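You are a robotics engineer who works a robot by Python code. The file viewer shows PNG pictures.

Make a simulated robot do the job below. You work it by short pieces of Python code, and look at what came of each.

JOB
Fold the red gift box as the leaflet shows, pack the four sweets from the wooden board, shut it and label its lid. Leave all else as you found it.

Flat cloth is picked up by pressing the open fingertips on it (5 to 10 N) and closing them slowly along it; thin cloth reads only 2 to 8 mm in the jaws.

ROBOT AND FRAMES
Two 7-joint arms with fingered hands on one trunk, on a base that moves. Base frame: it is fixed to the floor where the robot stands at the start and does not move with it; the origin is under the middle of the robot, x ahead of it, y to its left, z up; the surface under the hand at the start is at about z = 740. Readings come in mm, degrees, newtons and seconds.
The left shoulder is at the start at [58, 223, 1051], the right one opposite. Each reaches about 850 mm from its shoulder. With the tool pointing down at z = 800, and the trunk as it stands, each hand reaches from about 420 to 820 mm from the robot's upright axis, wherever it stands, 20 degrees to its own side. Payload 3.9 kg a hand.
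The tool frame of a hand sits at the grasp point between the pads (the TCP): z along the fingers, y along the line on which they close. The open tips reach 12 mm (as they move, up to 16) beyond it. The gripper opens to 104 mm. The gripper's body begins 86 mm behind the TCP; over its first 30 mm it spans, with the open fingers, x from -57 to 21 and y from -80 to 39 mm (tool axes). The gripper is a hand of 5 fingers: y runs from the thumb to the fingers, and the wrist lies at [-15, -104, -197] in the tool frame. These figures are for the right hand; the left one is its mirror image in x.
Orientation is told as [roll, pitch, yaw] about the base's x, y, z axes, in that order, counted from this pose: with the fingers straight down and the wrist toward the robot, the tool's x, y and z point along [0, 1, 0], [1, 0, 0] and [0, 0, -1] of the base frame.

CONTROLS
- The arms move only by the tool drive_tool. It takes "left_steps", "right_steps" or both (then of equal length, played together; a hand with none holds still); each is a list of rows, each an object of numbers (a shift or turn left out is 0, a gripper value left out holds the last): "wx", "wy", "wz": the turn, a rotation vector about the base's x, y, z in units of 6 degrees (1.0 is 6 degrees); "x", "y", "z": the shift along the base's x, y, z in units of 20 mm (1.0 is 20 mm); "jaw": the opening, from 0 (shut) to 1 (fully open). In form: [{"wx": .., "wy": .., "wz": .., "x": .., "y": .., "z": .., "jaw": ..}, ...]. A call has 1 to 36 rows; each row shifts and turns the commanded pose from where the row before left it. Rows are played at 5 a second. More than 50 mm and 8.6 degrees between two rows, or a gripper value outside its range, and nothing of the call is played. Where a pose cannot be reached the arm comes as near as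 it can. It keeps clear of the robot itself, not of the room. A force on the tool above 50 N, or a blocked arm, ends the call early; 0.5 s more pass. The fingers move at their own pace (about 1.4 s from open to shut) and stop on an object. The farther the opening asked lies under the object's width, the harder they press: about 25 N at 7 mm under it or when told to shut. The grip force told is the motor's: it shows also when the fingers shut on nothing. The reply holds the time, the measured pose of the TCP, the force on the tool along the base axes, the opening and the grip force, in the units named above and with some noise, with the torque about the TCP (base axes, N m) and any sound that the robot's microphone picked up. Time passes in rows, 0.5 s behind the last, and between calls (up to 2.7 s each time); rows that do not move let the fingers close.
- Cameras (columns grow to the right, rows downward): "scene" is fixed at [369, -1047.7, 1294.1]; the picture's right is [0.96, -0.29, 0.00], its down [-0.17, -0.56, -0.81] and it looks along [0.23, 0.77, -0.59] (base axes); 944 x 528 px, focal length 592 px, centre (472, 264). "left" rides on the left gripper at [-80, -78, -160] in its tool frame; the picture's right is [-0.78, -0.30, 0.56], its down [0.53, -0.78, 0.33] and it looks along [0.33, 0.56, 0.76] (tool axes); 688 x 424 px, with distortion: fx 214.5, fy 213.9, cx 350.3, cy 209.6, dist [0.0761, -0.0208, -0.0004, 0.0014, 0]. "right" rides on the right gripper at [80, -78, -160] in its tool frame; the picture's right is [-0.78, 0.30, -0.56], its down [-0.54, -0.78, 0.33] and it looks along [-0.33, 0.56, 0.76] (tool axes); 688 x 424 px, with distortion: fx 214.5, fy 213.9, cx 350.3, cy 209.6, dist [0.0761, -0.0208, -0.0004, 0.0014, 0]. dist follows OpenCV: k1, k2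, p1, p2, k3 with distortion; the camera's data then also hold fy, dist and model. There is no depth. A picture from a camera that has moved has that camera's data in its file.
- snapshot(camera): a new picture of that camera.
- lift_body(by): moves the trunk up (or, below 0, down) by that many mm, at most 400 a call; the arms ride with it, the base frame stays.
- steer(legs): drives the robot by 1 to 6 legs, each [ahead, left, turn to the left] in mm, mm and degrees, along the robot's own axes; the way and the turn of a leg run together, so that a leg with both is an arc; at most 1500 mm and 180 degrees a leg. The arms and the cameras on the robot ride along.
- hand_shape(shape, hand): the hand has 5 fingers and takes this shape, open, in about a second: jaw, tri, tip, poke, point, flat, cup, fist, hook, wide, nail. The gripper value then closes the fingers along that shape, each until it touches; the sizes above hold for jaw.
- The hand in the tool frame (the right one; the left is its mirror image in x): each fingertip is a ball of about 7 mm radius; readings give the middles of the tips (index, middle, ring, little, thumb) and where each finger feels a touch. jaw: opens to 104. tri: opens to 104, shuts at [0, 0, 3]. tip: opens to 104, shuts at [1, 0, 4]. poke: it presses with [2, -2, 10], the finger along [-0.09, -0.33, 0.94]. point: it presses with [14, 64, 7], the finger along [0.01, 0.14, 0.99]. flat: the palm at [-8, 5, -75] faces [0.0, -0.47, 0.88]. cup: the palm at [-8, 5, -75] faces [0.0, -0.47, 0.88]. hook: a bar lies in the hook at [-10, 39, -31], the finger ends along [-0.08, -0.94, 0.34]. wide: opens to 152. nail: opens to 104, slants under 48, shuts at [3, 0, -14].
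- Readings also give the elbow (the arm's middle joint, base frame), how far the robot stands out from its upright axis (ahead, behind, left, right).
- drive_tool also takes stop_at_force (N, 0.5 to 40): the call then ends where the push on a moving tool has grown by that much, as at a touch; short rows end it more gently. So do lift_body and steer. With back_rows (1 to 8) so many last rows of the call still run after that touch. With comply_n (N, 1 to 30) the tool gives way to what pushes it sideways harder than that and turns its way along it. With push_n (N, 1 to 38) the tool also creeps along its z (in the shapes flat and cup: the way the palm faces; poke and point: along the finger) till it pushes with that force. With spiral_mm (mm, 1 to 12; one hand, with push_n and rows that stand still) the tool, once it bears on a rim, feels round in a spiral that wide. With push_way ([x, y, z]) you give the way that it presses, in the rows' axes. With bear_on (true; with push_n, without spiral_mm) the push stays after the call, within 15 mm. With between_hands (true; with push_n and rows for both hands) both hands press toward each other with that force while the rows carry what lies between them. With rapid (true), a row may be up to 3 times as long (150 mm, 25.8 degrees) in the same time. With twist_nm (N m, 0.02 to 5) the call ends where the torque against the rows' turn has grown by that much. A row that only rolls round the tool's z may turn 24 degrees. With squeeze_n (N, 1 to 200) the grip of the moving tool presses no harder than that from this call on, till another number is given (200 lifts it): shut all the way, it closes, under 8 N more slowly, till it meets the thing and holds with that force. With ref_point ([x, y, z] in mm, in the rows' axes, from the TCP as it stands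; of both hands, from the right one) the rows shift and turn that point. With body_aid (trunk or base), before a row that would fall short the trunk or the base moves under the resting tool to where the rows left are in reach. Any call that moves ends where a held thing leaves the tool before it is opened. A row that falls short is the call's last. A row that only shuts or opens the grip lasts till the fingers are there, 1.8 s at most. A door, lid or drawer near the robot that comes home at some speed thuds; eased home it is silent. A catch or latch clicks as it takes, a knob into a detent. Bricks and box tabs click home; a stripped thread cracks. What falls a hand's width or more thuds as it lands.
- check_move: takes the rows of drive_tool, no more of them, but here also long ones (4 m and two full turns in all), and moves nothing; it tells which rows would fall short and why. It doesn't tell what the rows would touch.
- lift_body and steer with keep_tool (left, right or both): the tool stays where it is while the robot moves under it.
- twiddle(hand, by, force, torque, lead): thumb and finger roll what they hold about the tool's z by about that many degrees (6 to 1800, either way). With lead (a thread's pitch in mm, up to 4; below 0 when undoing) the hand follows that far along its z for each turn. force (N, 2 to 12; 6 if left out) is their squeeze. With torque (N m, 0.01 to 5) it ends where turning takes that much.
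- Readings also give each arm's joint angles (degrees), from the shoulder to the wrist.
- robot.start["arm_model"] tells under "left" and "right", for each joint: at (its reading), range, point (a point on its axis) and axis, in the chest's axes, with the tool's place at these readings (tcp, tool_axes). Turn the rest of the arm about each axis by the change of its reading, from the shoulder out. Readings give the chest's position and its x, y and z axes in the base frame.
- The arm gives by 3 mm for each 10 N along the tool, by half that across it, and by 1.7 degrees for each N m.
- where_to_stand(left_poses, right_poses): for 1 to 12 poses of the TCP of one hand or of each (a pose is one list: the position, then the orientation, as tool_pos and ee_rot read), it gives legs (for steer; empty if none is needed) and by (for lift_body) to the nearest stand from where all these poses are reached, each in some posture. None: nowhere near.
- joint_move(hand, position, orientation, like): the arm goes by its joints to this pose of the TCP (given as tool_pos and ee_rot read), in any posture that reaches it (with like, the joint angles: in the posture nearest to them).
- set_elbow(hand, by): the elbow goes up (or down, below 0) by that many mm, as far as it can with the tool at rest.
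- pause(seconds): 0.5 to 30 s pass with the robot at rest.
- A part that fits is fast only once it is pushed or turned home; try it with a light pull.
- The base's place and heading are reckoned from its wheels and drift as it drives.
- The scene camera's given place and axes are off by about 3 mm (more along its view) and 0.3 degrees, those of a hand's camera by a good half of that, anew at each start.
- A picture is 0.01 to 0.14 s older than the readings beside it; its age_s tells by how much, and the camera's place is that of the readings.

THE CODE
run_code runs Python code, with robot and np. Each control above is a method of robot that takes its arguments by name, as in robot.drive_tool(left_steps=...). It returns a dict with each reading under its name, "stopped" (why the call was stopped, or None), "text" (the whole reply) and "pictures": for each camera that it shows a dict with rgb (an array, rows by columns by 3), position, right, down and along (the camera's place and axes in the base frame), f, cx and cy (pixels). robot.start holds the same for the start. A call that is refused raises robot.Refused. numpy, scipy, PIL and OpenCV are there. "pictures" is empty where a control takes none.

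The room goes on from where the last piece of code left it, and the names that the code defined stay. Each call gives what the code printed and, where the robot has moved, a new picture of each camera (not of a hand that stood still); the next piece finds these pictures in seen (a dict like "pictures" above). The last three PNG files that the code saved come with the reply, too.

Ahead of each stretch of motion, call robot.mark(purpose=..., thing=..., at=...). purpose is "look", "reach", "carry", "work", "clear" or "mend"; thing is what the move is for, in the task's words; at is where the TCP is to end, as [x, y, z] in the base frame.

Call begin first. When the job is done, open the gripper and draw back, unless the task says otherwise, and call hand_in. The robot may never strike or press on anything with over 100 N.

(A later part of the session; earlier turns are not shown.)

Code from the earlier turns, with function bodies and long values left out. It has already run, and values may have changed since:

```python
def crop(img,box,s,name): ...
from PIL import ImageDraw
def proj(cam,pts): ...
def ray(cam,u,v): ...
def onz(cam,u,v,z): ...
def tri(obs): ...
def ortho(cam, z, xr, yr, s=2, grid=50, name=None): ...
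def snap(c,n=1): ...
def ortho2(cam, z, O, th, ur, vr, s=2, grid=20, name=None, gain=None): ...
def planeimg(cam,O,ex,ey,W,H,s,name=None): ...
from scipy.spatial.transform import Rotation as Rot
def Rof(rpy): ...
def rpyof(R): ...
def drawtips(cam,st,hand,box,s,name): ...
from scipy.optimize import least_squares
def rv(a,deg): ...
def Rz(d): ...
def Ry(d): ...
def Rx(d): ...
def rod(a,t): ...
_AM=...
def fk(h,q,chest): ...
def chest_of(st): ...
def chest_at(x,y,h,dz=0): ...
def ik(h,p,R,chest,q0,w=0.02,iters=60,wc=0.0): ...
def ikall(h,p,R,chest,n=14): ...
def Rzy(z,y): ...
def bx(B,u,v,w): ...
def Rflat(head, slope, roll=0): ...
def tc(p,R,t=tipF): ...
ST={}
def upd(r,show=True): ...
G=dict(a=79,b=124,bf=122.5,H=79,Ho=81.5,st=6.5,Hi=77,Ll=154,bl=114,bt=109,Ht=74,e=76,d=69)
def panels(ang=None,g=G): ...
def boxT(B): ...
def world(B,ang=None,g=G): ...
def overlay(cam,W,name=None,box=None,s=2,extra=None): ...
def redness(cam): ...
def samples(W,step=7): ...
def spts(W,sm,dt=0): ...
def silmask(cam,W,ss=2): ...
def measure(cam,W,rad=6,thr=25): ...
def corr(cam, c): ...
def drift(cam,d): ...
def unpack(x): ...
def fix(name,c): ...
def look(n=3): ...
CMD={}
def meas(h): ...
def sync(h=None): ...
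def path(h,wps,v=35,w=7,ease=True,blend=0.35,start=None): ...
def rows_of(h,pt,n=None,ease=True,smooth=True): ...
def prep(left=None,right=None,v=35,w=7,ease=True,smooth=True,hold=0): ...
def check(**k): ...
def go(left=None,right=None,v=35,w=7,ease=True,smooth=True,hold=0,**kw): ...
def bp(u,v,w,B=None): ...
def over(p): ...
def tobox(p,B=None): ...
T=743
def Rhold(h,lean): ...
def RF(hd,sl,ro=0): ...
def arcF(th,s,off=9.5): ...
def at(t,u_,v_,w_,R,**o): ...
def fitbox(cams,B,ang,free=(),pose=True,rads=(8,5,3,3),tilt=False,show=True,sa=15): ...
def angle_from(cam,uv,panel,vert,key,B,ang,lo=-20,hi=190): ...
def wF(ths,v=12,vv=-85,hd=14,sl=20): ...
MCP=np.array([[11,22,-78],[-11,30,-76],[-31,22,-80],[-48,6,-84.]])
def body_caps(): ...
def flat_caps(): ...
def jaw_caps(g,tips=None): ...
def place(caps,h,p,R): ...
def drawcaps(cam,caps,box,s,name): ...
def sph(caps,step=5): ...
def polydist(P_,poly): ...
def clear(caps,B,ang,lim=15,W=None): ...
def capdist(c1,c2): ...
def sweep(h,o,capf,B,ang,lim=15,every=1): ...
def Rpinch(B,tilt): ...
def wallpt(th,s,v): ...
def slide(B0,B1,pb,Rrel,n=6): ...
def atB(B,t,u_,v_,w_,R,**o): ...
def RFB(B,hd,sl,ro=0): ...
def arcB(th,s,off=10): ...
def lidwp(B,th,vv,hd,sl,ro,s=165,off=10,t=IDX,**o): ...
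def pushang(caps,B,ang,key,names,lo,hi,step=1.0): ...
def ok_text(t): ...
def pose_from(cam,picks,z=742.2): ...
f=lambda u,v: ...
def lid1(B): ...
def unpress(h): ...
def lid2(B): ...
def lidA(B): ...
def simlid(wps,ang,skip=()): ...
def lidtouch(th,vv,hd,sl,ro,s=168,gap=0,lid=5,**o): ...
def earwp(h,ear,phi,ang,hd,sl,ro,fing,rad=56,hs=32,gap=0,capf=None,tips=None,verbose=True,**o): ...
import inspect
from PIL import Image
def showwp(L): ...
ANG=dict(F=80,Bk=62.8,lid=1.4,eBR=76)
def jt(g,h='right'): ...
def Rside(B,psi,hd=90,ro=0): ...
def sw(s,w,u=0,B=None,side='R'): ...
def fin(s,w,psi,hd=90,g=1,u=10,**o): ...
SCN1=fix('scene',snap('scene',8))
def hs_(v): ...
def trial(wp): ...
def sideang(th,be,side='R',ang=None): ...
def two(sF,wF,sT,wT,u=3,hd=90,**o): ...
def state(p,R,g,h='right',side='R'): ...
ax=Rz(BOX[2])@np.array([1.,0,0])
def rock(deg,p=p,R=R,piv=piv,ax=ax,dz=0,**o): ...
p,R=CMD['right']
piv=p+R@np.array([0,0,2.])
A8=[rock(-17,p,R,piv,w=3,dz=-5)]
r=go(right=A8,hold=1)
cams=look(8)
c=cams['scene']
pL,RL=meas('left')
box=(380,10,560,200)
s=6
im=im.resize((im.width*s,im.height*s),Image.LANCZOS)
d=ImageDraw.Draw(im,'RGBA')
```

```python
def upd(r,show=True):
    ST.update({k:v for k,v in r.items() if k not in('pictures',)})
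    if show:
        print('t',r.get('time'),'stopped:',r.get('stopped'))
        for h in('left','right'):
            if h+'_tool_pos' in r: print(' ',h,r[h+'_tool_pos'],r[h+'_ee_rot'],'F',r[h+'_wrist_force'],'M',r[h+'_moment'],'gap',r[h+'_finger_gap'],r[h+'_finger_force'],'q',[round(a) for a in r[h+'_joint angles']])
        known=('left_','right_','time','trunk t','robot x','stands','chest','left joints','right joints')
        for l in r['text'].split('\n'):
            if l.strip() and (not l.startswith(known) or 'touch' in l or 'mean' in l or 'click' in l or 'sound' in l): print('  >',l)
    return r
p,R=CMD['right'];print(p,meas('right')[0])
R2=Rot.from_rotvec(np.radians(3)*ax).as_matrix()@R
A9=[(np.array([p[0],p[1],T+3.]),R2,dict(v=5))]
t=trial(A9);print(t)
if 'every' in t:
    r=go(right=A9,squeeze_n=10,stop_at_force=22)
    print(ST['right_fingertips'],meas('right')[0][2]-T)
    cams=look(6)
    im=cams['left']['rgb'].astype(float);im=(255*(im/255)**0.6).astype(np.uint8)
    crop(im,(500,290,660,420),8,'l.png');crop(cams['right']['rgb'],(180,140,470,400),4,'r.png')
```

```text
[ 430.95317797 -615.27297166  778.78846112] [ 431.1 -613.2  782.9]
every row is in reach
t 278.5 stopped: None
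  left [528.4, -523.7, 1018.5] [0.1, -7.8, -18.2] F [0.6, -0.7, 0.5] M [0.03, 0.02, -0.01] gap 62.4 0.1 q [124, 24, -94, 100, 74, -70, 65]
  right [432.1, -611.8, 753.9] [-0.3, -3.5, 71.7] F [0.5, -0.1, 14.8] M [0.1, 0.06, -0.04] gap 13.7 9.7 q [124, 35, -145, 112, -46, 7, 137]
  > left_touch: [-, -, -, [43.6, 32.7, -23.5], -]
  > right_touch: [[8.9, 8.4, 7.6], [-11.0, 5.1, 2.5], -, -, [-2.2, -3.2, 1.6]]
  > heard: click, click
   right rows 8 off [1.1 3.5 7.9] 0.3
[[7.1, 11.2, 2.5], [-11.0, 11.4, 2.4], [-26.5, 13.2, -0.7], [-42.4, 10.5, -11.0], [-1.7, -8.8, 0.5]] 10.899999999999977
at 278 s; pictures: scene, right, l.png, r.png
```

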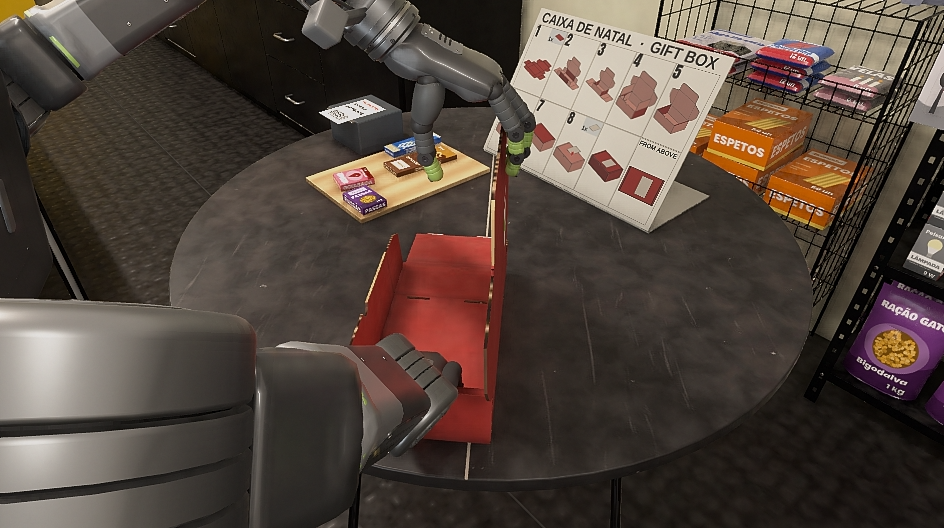

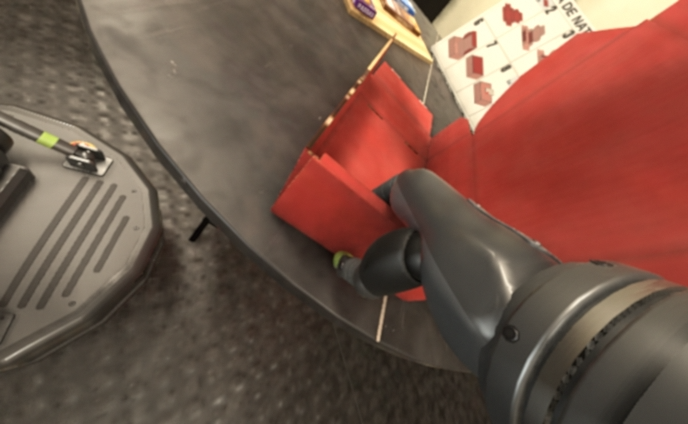

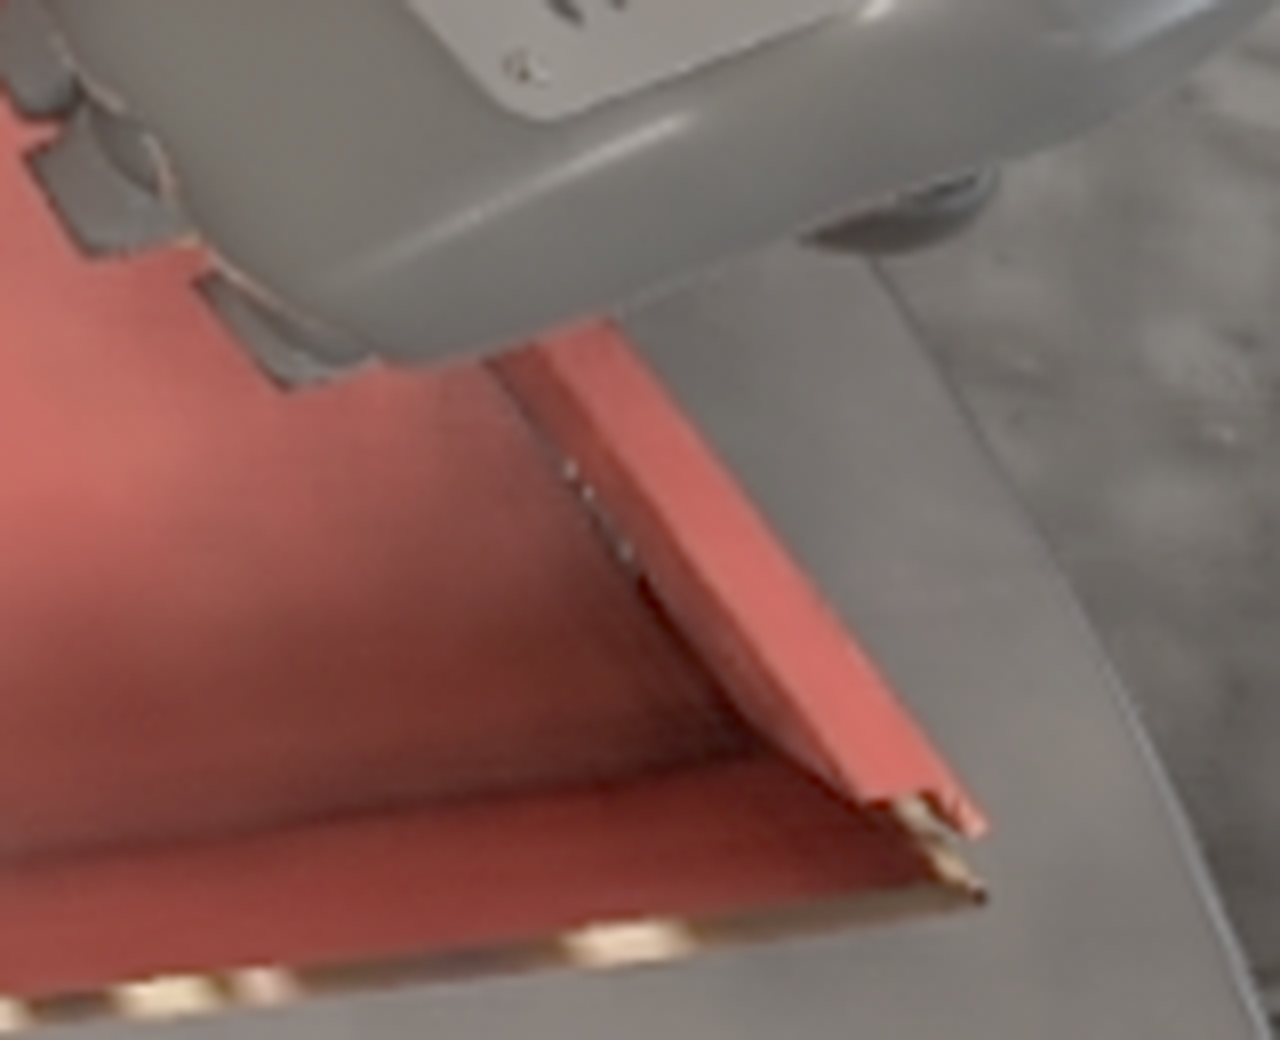

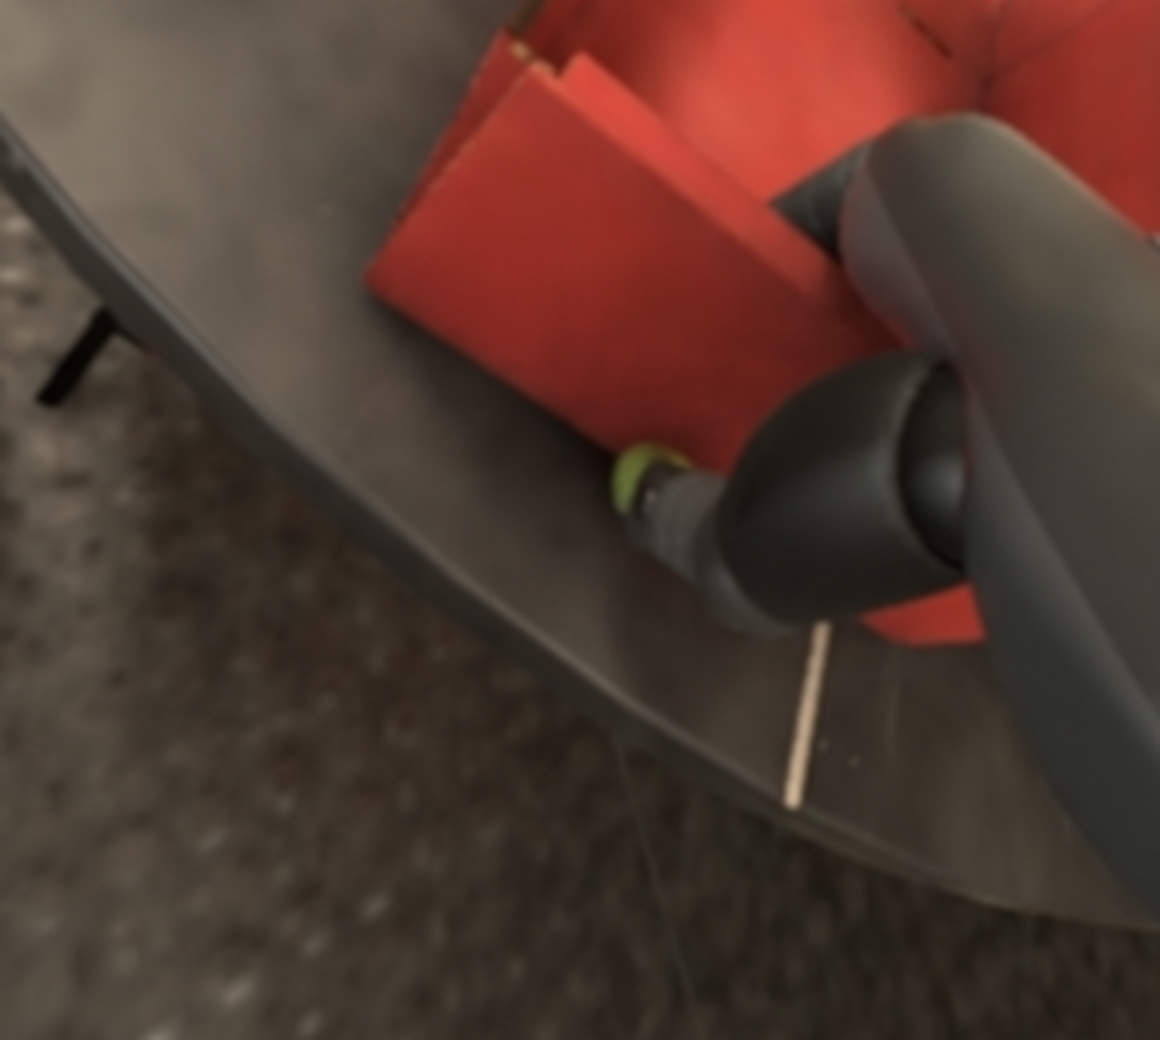

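```python
a=dict(ANG);a.update(oR=90,sR=90,iR=90,eFR=90,eBR=90,Bk=87,lid=2,F=83)
B_,A_=fitbox([cams['scene'],cams['left'],cams['right']],[481,-501,-22,742.2],a,free=['F','Bk','lid'])
overlay(cams['scene'],world(B_,A_),'s.png',box=(310,110,560,460),s=3.5);overlay(cams['left'],world(B_,A_),'l.png',box=(300,140,688,424),s=3.5)
BOX=[float(x) for x in B_[:4]];ANG=dict(a);ANG.update({k:float(A_[k]) for k in('F','Bk','lid')})
pr,Rr_=meas('right');GR=(tobox(pr,BOX),Rz(-BOX[2])@Rr_);print(GR[0],np.round(rpyof(GR[1]),1))
def Lpose(B,s,w,psi,hd=-90,g=1,u=3,tip=1):
    R=Rside(B,psi,hd);return (bp(u,G['b']+s,w,B)-R@jt(g,'left')[tip],R)
Lseq=[(50,40,30,-90,0,125),(45,40,30,-90,0,70),(-30,40,30,-70,0,25),(50,40,30,-90,0,-125),(45,40,30,-90,0,-70),(-30,40,30,-110,0,-25),(150,70,45,-90,.3,3),(60,110,55,-90,.6,3),(12,136,60,-90,1,3),(-34,123,58,-90,.8,3),(-52,88,36,-90,.6,3),(-46,50,12,-90,.4,3),(-15,35,3,-90,.1,3),(-15,8,3,-90,.1,3)]
ch=chest_of(ST)
def mar(h,q): rg=_AM[h]['rg'];return round(float(np.minimum(q-rg[:,0],rg[:,1]-q).min()))
for B in ([490,-500,15,742.2],[520,-490,25,742.2],[540,-500,5,742.2]):
  for q0 in (ST['left_joint angles'],[70,60,-100,100,0,40,20]):
    q=np.array(q0,float);print(B,np.round(q0))
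    for s,w,psi,hd,g,u in Lseq:
        p,R=Lpose(B,s,w,psi,hd,g,u);q,ep,er,pts=ik('left',p,R,ch,q,iters=120);print('  ',s,w,psi,u,q.round().astype(int).tolist(),round(ep),round(er),mar('left',q))
```

```text
fit [ 484.8 -503.8  -22.1  742.2    0.     0. ] {'F': 83.3, 'Bk': 87.8, 'lid': 5.0} n [401, 131, 152] res 0.46
s.png box (310, 110, 560, 460) scale 3.5
l.png box (300, 140, 688, 424) scale 3.5
[  -8.15653607 -119.88786175   10.9       ] [-0.3 -3.5 93.8]
[490, -500, 15, 742.2] [124.  24. -94. 100.  74. -70.  65.]
   50 40 30 125 [69, 53, -69, 72, 142, -57, -85] 0 0 22
   45 40 30 70 [62, 60, -65, 88, 139, -49, -81] 0 0 25
   -30 40 30 25 [104, 57, -126, 114, 113, 9, -33] 0 0 21
   50 40 30 -125 [57, 83, -80, 130, 143, -22, -88] 0 0 14
   45 40 30 -70 [58, 77, -75, 120, 142, -28, -83] 0 0 22
   -30 40 30 -25 [67, 53, -72, 95, 136, -54, -81] 0 0 28
   150 70 45 3 [18, 72, -26, 92, 160, -64, -103] 0 0 4
   60 110 55 3 [19, 57, -19, 97, 151, -59, -95] 0 0 13
   12 136 60 3 [19, 47, -16, 97, 144, -59, -90] 0 0 20
   -34 123 58 3 [24, 41, -19, 99, 134, -54, -84] 0 0 30
   -52 88 36 3 [39, 50, -36, 106, 113, -47, -59] 0 0 38
   -46 50 12 3 [57, 49, -52, 108, 90, -58, -32] 0 0 36
   -15 35 3 3 [62, 48, -56, 108, 85, -65, -27] 0 0 36
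   -15 8 3 3 [59, 48, -57, 106, 84, -62, -29] 0 0 38
[490, -500, 15, 742.2] [  70   60 -100  100    0   40   20]
   50 40 30 125 [95, 53, -113, 72, -4, 51, 75] 0 0 34
   45 40 30 70 [95, 60, -112, 88, -8, 42, 77] 0 0 35
   -30 40 30 25 [91, 60, -110, 114, -6, -3, 82] 0 0 30
   50 40 30 -125 [96, 82, -122, 130, -21, 19, 78] 0 0 14
   45 40 30 -70 [94, 76, -115, 120, -18, 24, 79] 0 0 24
   -30 40 30 -25 [93, 53, -109, 95, -17, 46, 79] 0 0 38
   150 70 45 3 [78, 80, -101, 92, 3, 61, 59] 0 0 46
   60 110 55 3 [75, 73, -97, 97, 14, 55, 51] 0 0 47
   12 136 60 3 [71, 68, -94, 97, 20, 53, 47] 0 0 47
   -34 123 58 3 [72, 63, -93, 99, 19, 45, 46] 0 0 45
   -52 88 36 3 [94, 61, -110, 106, -2, 26, 73] 0 0 37
   -46 50 12 3 [122, 45, -139, 108, -20, 17, 104] 0 0 8
   -15 35 3 3 [126, 40, -143, 108, -34, 19, 121] 0 0 4
   -15 8 3 3 [120, 41, -140, 106, -39, 18, 124] 0 0 7
[520, -490, 25, 742.2] [124.  24. -94. 100.  74. -70.  65.]
   50 40 30 125 [67, 60, -70, 82, 143, -44, -81] 0 0 21
   45 40 30 70 [61, 66, -68, 97, 139, -36, -76] 0 0 25
   -30 40 30 25 [110, 53, -135, 118, 140, 22, -52] 0 0 12
   50 40 30 -125 [75, 80, -103, 136, 112, -3, -53] 0 0 8
   45 40 30 -70 [62, 77, -82, 126, 130, -13, -68] 0 0 18
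   -30 40 30 -25 [66, 55, -73, 100, 134, -43, -76] 0 0 30
   150 70 45 3 [-10, 65, 5, 104, 149, -53, -94] 0 0 15
   60 110 55 3 [6, 52, -5, 106, 142, -49, -88] 0 0 22
   12 136 60 3 [10, 43, -7, 105, 136, -49, -86] 0 0 28
   -34 123 58 3 [17, 39, -14, 105, 127, -44, -80] 0 0 37
   -52 88 36 3 [36, 52, -36, 111, 103, -37, -47] 0 0 33
   -46 50 12 3 [55, 49, -50, 111, 80, -55, -19] 0 0 33
   -15 35 3 3 [60, 48, -54, 110, 77, -63, -15] 0 0 34
   -15 8 3 3 [57, 48, -55, 108, 76, -61, -17] 0 0 36
[520, -490, 25, 742.2] [  70   60 -100  100    0   40   20]
   50 40 30 125 [96, 60, -113, 82, -3, 39, 76] 0 0 34
   45 40 30 70 [95, 65, -113, 97, -6, 29, 78] 0 0 34
   -30 40 30 25 [87, 60, -105, 118, -3, -16, 81] 0 0 26
   50 40 30 -125 [89, 80, -117, 136, -12, 1, 71] 0 0 8
   45 40 30 -70 [94, 76, -118, 126, -11, 9, 75] 0 0 18
   -30 40 30 -25 [96, 54, -113, 100, -11, 34, 78] 0 0 34
   150 70 45 3 [77, 87, -103, 104, 11, 48, 51] 0 0 40
   60 110 55 3 [74, 78, -100, 106, 26, 45, 39] 0 0 38
   12 136 60 3 [71, 72, -97, 105, 32, 44, 33] 0 0 39
   -34 123 58 3 [71, 65, -94, 105, 34, 36, 31] 0 0 39
   -52 88 36 3 [97, 62, -114, 111, 16, 14, 58] 0 0 33
   -46 50 12 3 [126, 42, -144, 111, -11, 7, 103] 0 0 3
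   -15 35 3 3 [127, 40, -144, 110, -52, 13, 147] 0 0 3
   -15 8 3 3 [123, 39, -144, 108, -54, 10, 147] 0 0 3
[540, -500, 5, 742.2] [124.  24. -94. 100.  74. -70.  65.]
   50 40 30 125 [79, 20, -32, 15, 103, -92, -99] 4 0 13
   45 40 30 70 [61, 30, -29, 52, 107, -86, -82] 0 0 29
   -30 40 30 25 [43, 36, -30, 92, 92, -53, -48] 0 0 52
   50 40 30 -125 [23, 53, -18, 107, 115, -67, -68] 0 0 37
   45 40 30 -70 [34, 47, -22, 96, 113, -72, -69] 0 0 43
   -30 40 30 -25 [57, 28, -36, 67, 111, -91, -81] 0 0 24
   150 70 45 3 [48, 43, -19, 55, 127, -96, -90] 0 0 19
   60 110 55 3 [43, 36, -16, 65, 130, -88, -85] 0 0 27
   12 136 60 3 [42, 31, -14, 67, 130, -85, -85] 0 0 30
   -34 123 58 3 [42, 27, -15, 71, 124, -80, -82] 0 0 35
   -52 88 36 3 [48, 32, -26, 80, 109, -75, -68] 0 0 40
   -46 50 12 3 [59, 33, -40, 84, 92, -77, -53] 0 0 38
   -15 35 3 3 [62, 34, -45, 85, 87, -80, -49] 0 0 35
   -15 8 3 3 [61, 34, -46, 83, 87, -78, -52] 0 0 37
[540, -500, 5, 742.2] [  70   60 -100  100    0   40   20]
   50 40 30 125 [84, 23, -86, 16, -25, 86, 76] 4 0 14
   45 40 30 70 [82, 41, -86, 52, -26, 69, 83] 0 0 46
   -30 40 30 25 [83, 52, -94, 92, -33, 22, 104] 0 0 52
   50 40 30 -125 [73, 72, -87, 107, -29, 44, 87] 0 0 37
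   45 40 30 -70 [75, 64, -86, 96, -29, 49, 88] 0 0 48
   -30 40 30 -25 [81, 39, -86, 67, -31, 73, 84] 0 0 42
   150 70 45 3 [70, 56, -76, 55, -14, 85, 72] 0 0 30
   60 110 55 3 [67, 53, -73, 65, -7, 76, 72] 0 0 39
   12 136 60 3 [65, 50, -72, 67, -4, 72, 70] 0 0 43
   -34 123 58 3 [66, 47, -73, 71, -6, 64, 71] 0 0 51
   -52 88 36 3 [80, 49, -86, 80, -23, 51, 88] 0 0 61
   -46 50 12 3 [97, 44, -103, 84, -44, 46, 112] 0 0 44
   -15 35 3 3 [101, 42, -107, 85, -52, 48, 119] 0 0 40
   -15 8 3 3 [97, 41, -106, 83, -53, 47, 118] 0 0 41
at 278 s; pictures: s.png, l.png
```

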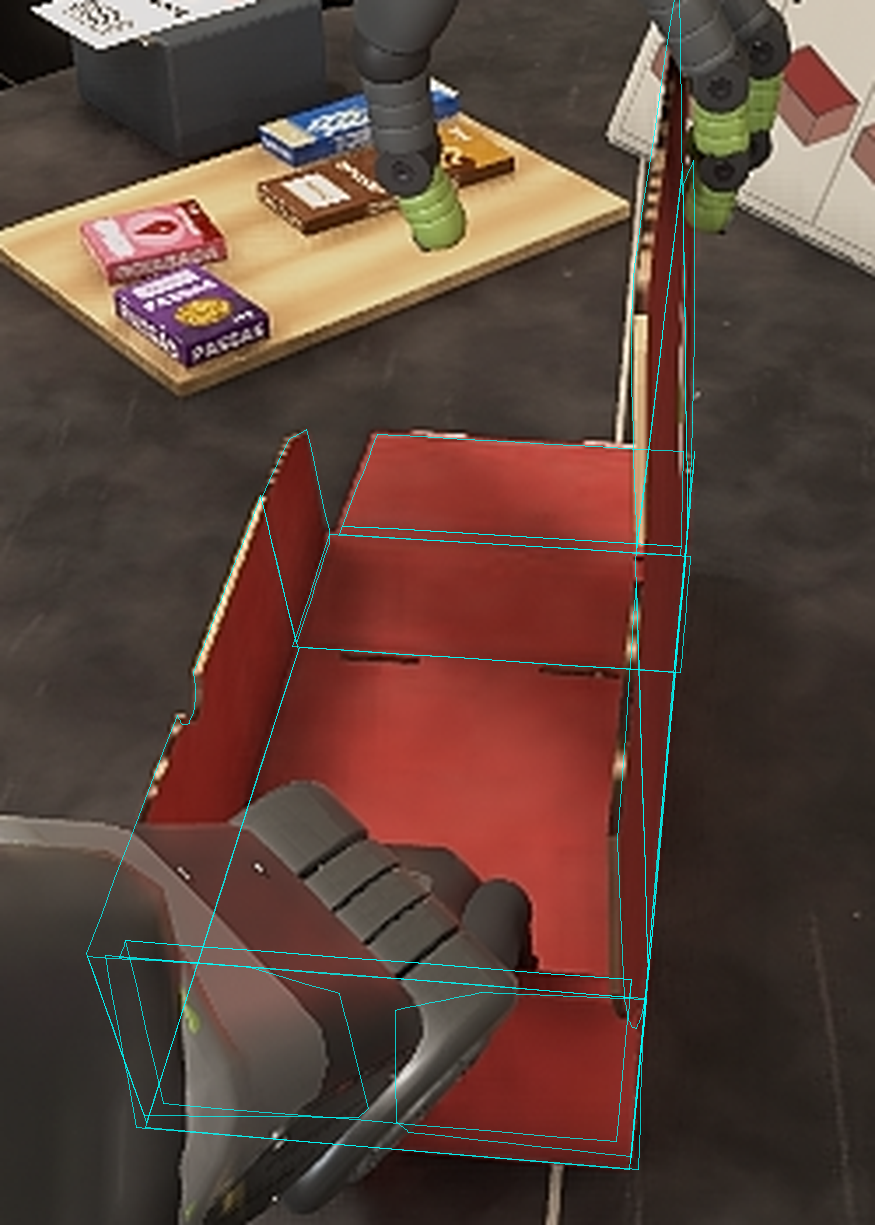

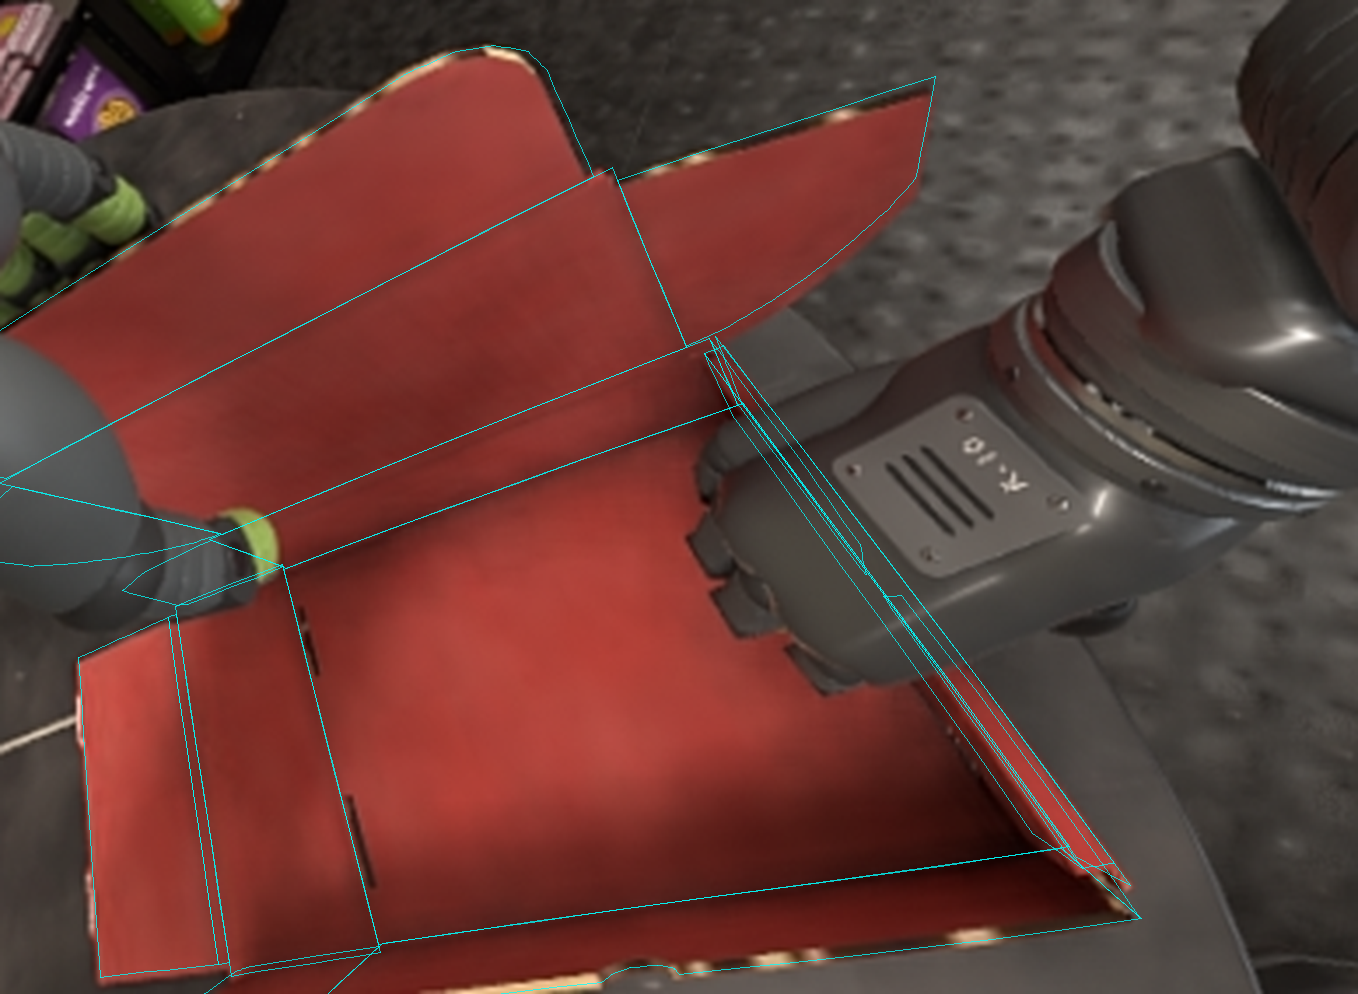

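```python
def grip(B,tip=0,dz=0,**o):
    """right hand pose that holds the box at pose B, tipped about its right bottom edge"""
    piv=np.array([0,-G['b']-1.5,-3.]);Q=Rx(tip)
    return (bp(*(piv+Q@(GR[0]-piv)+[0,0,dz]),B),Rz(B[2])@Q@GR[1],o)
def lerpB(B0,B1,t): return list(np.array(B0[:4])+(np.array(B1[:4])-np.array(B0[:4]))*t)
def trial2(**k):
    o=prep(**k);r=robot.check_move(**{h+'_steps':o[h][0] for h in o});return '%d rows: '%len(list(o.values())[0][0])+' | '.join(l[:230] for l in r['text'].split('\n') if 'fingertips' not in l)
CMD['right']=(A9[-1][0],A9[-1][1])
for B1 in ([510,-490,12,742.2],[520,-490,16,742.2],[530,-480,12,742.2],[500,-480,12,742.2]):
    wr=[grip(BOX,0,0,n=1)]+[grip(lerpB(BOX,B1,t),0,0,v=30,w=8) for t in(.33,.66,1)]+[grip(B1,22,0,w=8),grip(B1,0,0,w=8)]
    print(B1,trial2(right=wr))
    q=np.array(ST['right_joint angles'],float)
    for p,R,_ in wr: q,ep,er,pts=ik('right',p,R,ch,q,iters=100);print('   ',q.round().astype(int).tolist(),round(ep),pts[3].round())
```

```text
[510, -490, 12, 742.2] 12 rows: every row is in reach
    [123, 36, -144, 112, -48, 8, 139] 0 [ 293. -918. 1149.]
    [109, 41, -124, 100, -49, 30, 124] 0 [ 292. -939. 1088.]
    [101, 38, -113, 85, -45, 46, 109] 0 [ 309. -920. 1055.]
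    [96, 29, -106, 68, -43, 62, 95] 0 [ 332. -879. 1034.]
    [84, 32, -94, 56, -28, 73, 77] 0 [ 317. -890.  978.]
    [96, 30, -105, 68, -44, 63, 96] 0 [ 331. -880. 1030.]
[520, -490, 16, 742.2] 13 rows: every row is in reach
    [123, 36, -144, 112, -48, 8, 139] 0 [ 293. -918. 1149.]
    [108, 41, -122, 98, -49, 32, 122] 0 [ 294. -938. 1082.]
    [100, 36, -111, 80, -44, 51, 105] 0 [ 315. -910. 1049.]
    [95, 25, -105, 58, -42, 69, 89] 0 [ 343. -854. 1027.]
    [85, 24, -94, 42, -28, 83, 73] 0 [ 335. -850.  975.]
    [95, 25, -104, 58, -43, 69, 89] 0 [ 342. -854. 1025.]
[530, -480, 12, 742.2] 12 rows: every row is in reach
    [123, 36, -144, 112, -48, 8, 139] 0 [ 293. -918. 1149.]
    [108, 41, -123, 98, -49, 31, 124] 0 [ 296. -935. 1085.]
    [100, 35, -112, 82, -45, 48, 108] 0 [ 316. -909. 1052.]
    [95, 25, -105, 60, -42, 65, 93] 0 [ 342. -856. 1029.]
    [84, 26, -93, 48, -28, 76, 76] 0 [ 330. -863.  975.]
    [95, 25, -104, 60, -43, 65, 94] 0 [ 341. -857. 1026.]
[500, -480, 12, 742.2] 12 rows: every row is in reach
    [123, 36, -144, 112, -48, 8, 139] 0 [ 293. -918. 1149.]
    [110, 41, -125, 100, -50, 29, 125] 0 [ 293. -938. 1090.]
    [102, 38, -114, 87, -46, 45, 110] 0 [ 309. -920. 1057.]
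    [97, 30, -107, 71, -44, 60, 97] 0 [ 331. -881. 1036.]
    [84, 33, -94, 61, -29, 70, 79] 0 [ 314. -896.  978.]
    [96, 30, -105, 71, -45, 61, 98] 0 [ 331. -882. 1032.]
at 278 s; pictures: scene
```

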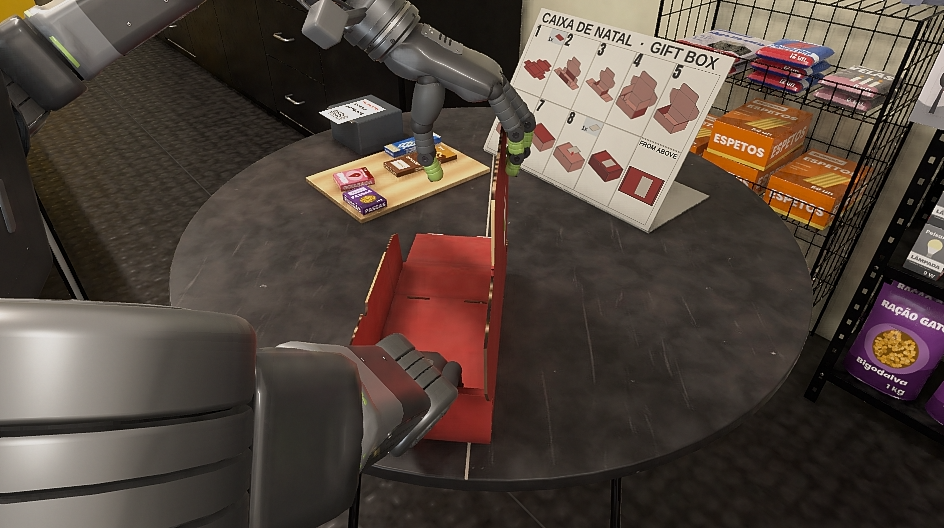

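```python
def gridcrop(img,box,s,name,step=10):
    im=Image.fromarray(img).crop(box);im=im.resize((int(im.width*s),int(im.height*s)),Image.LANCZOS);d=ImageDraw.Draw(im,'RGBA')
    for x in range((box[0]//step+1)*step,box[2],step): d.line([((x-box[0])*s,0),((x-box[0])*s,8)],fill='yellow');d.text(((x-box[0])*s+2,8),str(x),fill='yellow')
    for y in range((box[1]//step+1)*step,box[3],step): d.line([(0,(y-box[1])*s),(8,(y-box[1])*s)],fill='yellow');d.text((10,(y-box[1])*s-5),str(y),fill='yellow')
    im.save(name)
gridcrop(SCN1['rgb'],(300,150,420,230),12,'a.png');gridcrop(SCN1['rgb'],(375,120,495,200),12,'b.png');gridcrop(SCN1['rgb'],(305,85,425,165),12,'c.png')
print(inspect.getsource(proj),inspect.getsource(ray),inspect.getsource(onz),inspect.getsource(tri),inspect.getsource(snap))
```

```text
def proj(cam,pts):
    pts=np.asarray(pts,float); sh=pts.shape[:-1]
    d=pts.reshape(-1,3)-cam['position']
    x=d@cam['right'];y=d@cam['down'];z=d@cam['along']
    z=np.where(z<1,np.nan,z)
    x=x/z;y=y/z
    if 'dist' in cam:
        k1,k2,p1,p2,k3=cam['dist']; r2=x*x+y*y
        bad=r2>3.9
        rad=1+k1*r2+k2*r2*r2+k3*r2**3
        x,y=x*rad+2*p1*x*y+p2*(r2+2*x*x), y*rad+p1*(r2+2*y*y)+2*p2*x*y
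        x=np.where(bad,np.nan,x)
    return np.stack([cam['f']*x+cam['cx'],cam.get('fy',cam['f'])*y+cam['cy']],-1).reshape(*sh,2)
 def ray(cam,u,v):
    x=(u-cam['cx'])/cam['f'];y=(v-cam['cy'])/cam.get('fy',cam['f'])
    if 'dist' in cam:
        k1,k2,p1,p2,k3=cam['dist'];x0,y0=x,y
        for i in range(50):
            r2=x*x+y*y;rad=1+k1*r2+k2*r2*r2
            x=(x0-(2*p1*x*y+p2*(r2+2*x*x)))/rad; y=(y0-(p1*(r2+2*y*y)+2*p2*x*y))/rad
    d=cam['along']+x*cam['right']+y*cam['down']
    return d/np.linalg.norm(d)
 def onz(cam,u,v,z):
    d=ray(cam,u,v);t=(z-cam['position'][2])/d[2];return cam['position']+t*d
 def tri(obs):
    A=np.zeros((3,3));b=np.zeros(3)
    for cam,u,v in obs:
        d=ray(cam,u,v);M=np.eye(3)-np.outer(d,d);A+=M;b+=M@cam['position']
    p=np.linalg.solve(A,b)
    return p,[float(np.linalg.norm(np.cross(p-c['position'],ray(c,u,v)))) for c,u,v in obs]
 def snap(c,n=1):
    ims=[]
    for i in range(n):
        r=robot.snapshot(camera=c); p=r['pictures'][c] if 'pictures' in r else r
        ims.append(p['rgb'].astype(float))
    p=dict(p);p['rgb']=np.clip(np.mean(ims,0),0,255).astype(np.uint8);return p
at 278 s; pictures: a.png, b.png, c.png
```

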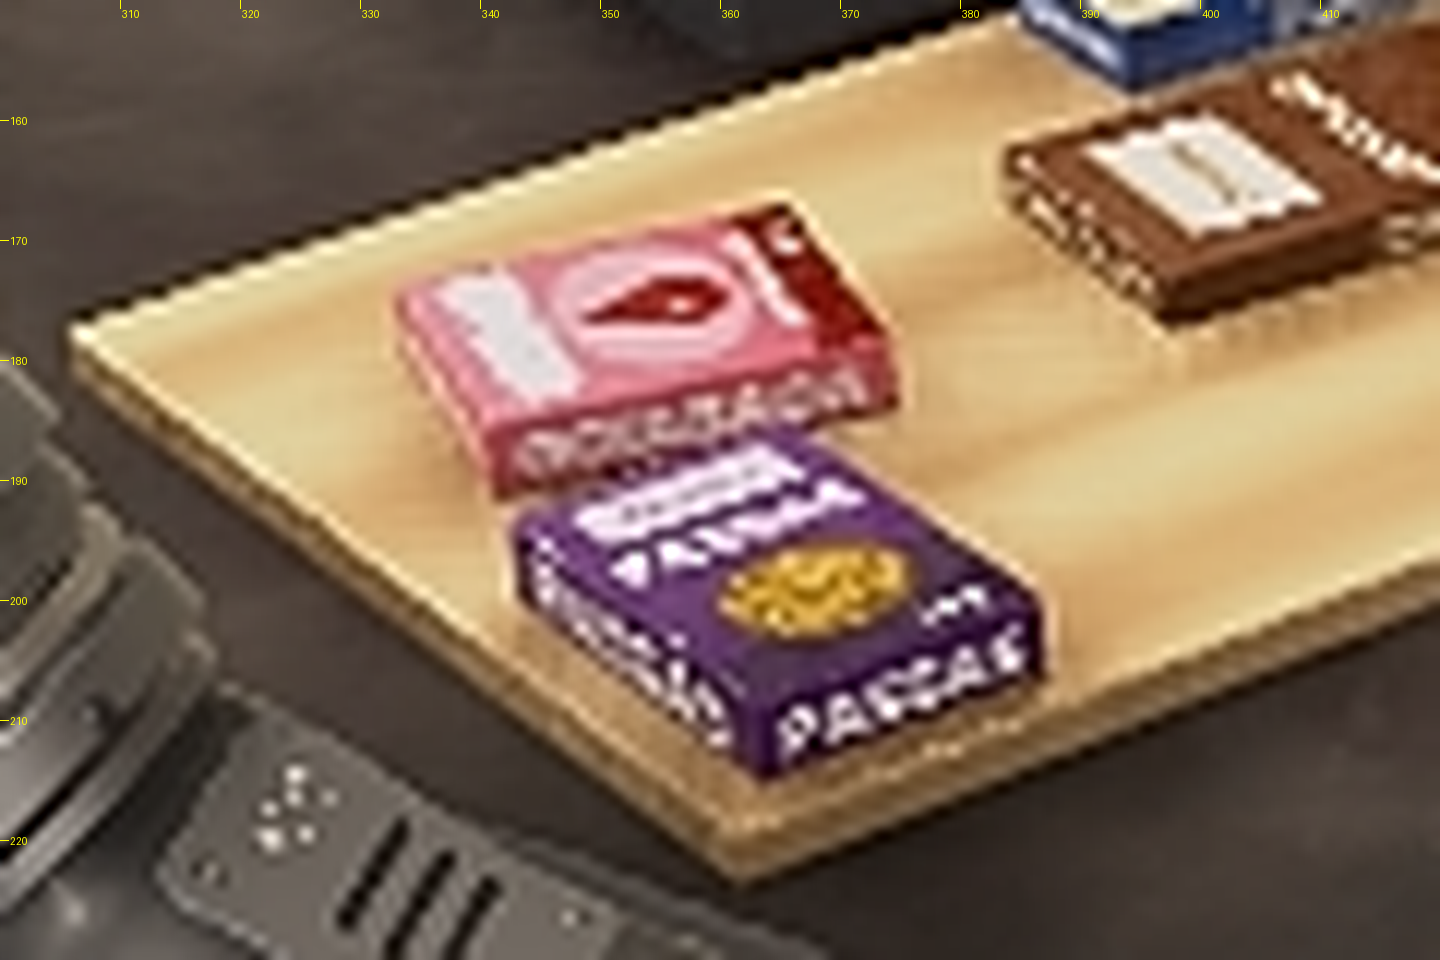

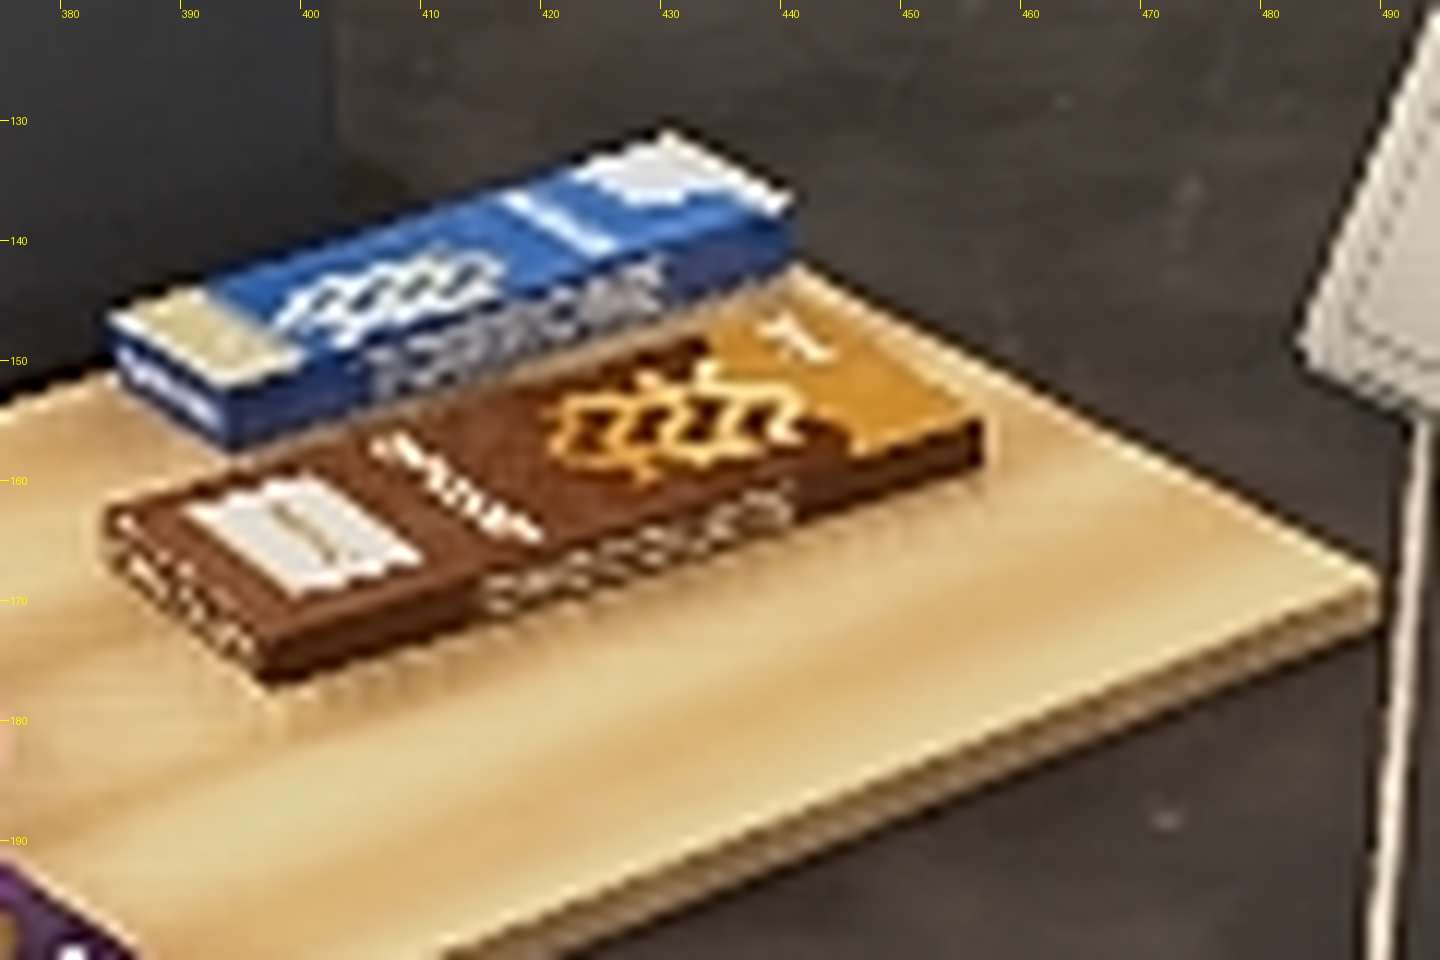

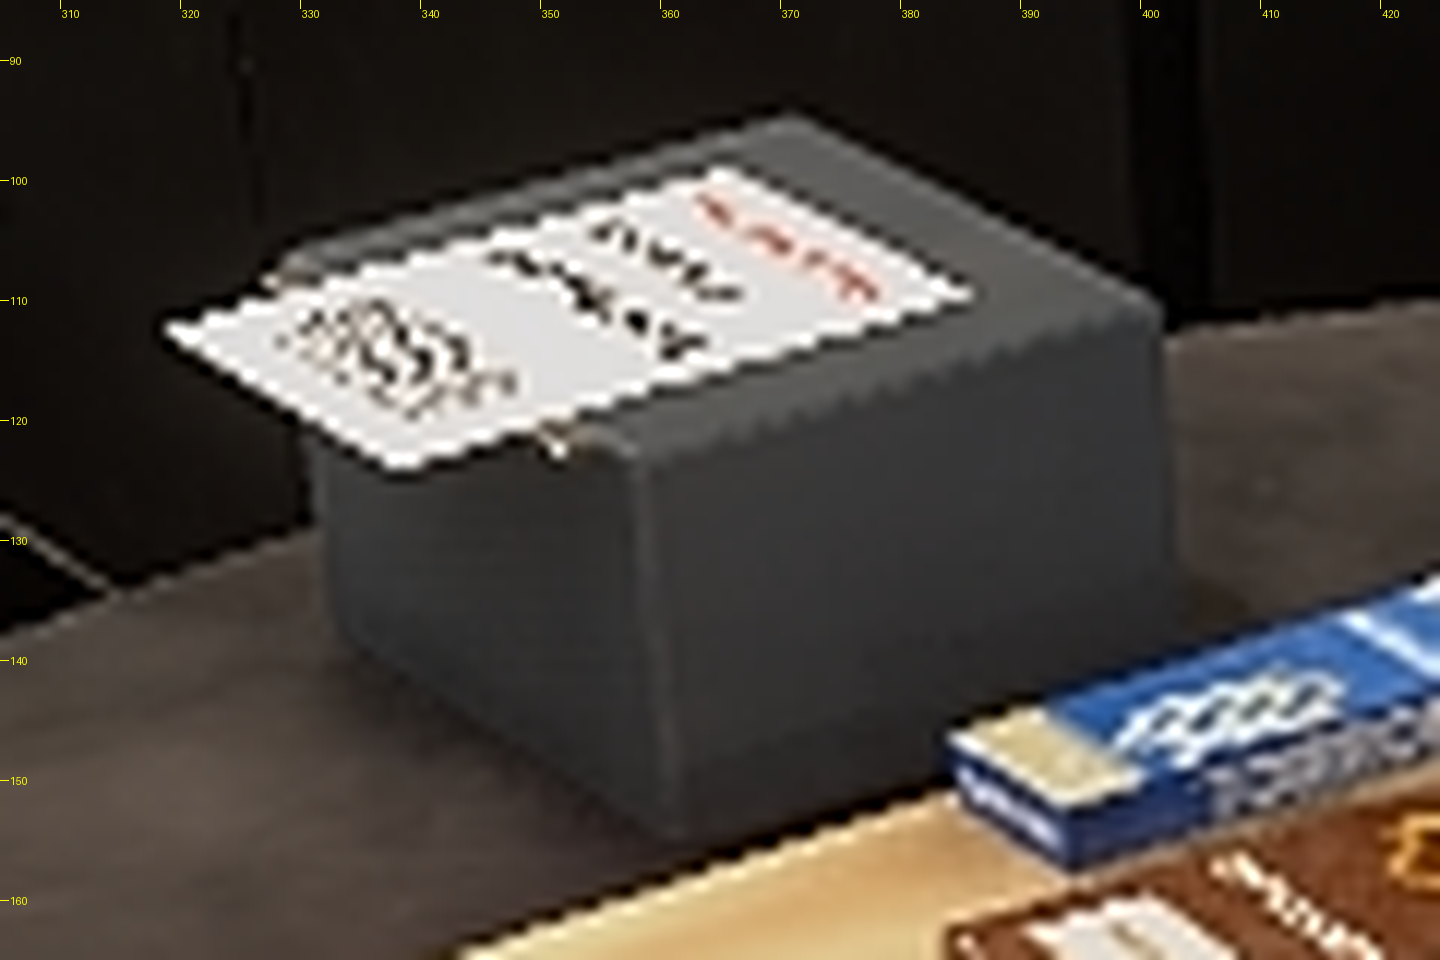

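```python
def cub(c,a,b,t):
    return np.array([c[0],c[1],c[5]+(c[6] if t else 0)])+Rz(c[2])@np.array([a*c[3]/2,b*c[4]/2,0])
def cubW(c):
    f=lambda t:np.array([cub(c,a,b,t) for a,b in((-1,-1),(1,-1),(1,1),(-1,1))]);tp,bt=f(1),f(0)
    return {'t':tp,**{'s%d'%i:np.array([tp[i],tp[(i+1)%4],bt[(i+1)%4],bt[i]]) for i in range(4)}}
def fitcub(obs,c0,z0=None,hfix=None):
    def un(x): 
        c=list(x)
        if z0 is not None: c[5]=z0
        if hfix is not None: c[6]=hfix
        return c
    s=least_squares(lambda x:np.concatenate([proj(cam,cub(un(x),*k))-uv for cam,k,uv in obs]+[1e-4*(x-c0)]),np.array(c0,float));print(np.round(un(s.x),1),'res',np.abs(s.fun).max().round(2));return un(s.x)
ca=lambda x,y:np.array([300+x/12,150+y/12]);cb=lambda x,y:np.array([375+x/12,120+y/12]);cc=lambda x,y:np.array([305+x/12,85+y/12])
S=SCN1;OBS={}
OBS['board']=[(S,(-1,-1,1),ca(738,830)),(S,(-1,-1,0),ca(742,885)),(S,(-1,1,1),ca(68,328)),(S,(-1,1,0),ca(75,372)),(S,(1,-1,1),cb(1382,575)),(S,(1,-1,0),cb(1380,625))]
OBS['passas']=[(S,k,ca(*p)) for k,p in [((-1,-1,1),(757,695)),((1,-1,1),(1042,598)),((1,1,1),(808,420)),((-1,1,1),(512,515)),((-1,-1,0),(765,783)),((1,-1,0),(1047,682)),((-1,1,0),(520,597))]]
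OBS['goiabada']=[(S,k,ca(*p)) for k,p in [((-1,-1,1),(485,425)),((1,-1,1),(892,335)),((1,1,1),(788,200)),((-1,1,1),(392,285)),((-1,-1,0),(497,503)),((1,-1,0),(900,405))]]
OBS['chocolate']=[(S,k,cb(*p)) for k,p in [((-1,-1,1),(265,640)),((1,-1,1),(985,415)),((1,1,1),(800,295)),((-1,1,1),(100,512)),((-1,-1,0),(270,690)),((1,-1,0),(985,465)),((-1,1,0),(103,560))]]
OBS['torrone']=[(S,k,cb(*p)) for k,p in [((-1,-1,1),(225,388)),((1,-1,1),(795,197)),((1,1,1),(668,130)),((-1,1,1),(105,318)),((-1,-1,0),(232,455)),((1,-1,0),(797,260)),((-1,1,0),(112,380))]]
OBS['disp']=[(S,k,cc(*p)) for k,p in [((-1,-1,1),(635,452)),((1,-1,1),(1162,303)),((1,1,1),(792,110)),((-1,1,1),(272,255)),((-1,-1,0),(675,845)),((-1,1,0),(335,630))]]
OBS['label']=[(S,k,cc(*p)) for k,p in [((-1,1,1),(160,328)),((-1,-1,1),(400,472)),((1,-1,1),(980,295)),((1,1,1),(722,165))]]
OBJ={}
OBJ['board']=fitcub(OBS['board'],[540,0,22,300,200,740,10],740);zb=740+OBJ['board'][6]
for k,c0 in(('passas',[455,-105]),('goiabada',[448,-12]),('chocolate',[590,30]),('torrone',[595,95])):
    print(k,end=' ');OBJ[k]=fitcub(OBS[k],c0+[20,80,60,zb,15],zb)
OBJ['disp']=fitcub(OBS['disp'],[500,220,24,120,110,740,75],740)
OBJ['label']=fitcub(OBS['label'],[480,200,24,113,76,815,0],740+OBJ['disp'][6]+1,0)
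```

```text
[533.9   3.3  24.1 298.  201.  740.    8.8] res 0.22
passas [453.6 -96.2  22.3  49.   69.4 748.8  14.1] res 0.67
goiabada [444.3 -11.1  10.5  65.6  50.9 748.8  13.1] res 0.26
chocolate [583.6  33.2  19.5 139.7  55.7 748.8   9.3] res 0.36
torrone [584.6 110.8  23.8 121.9  37.1 748.8  12.1] res 0.13
[500.1 193.2  24.2 108.5 118.9 740.   71.9] res 0.42
[472.9 181.   24.9 116.7  81.4 812.9   0. ] res 0.25
at 278 s; pictures: none, as the robot has not moved
```

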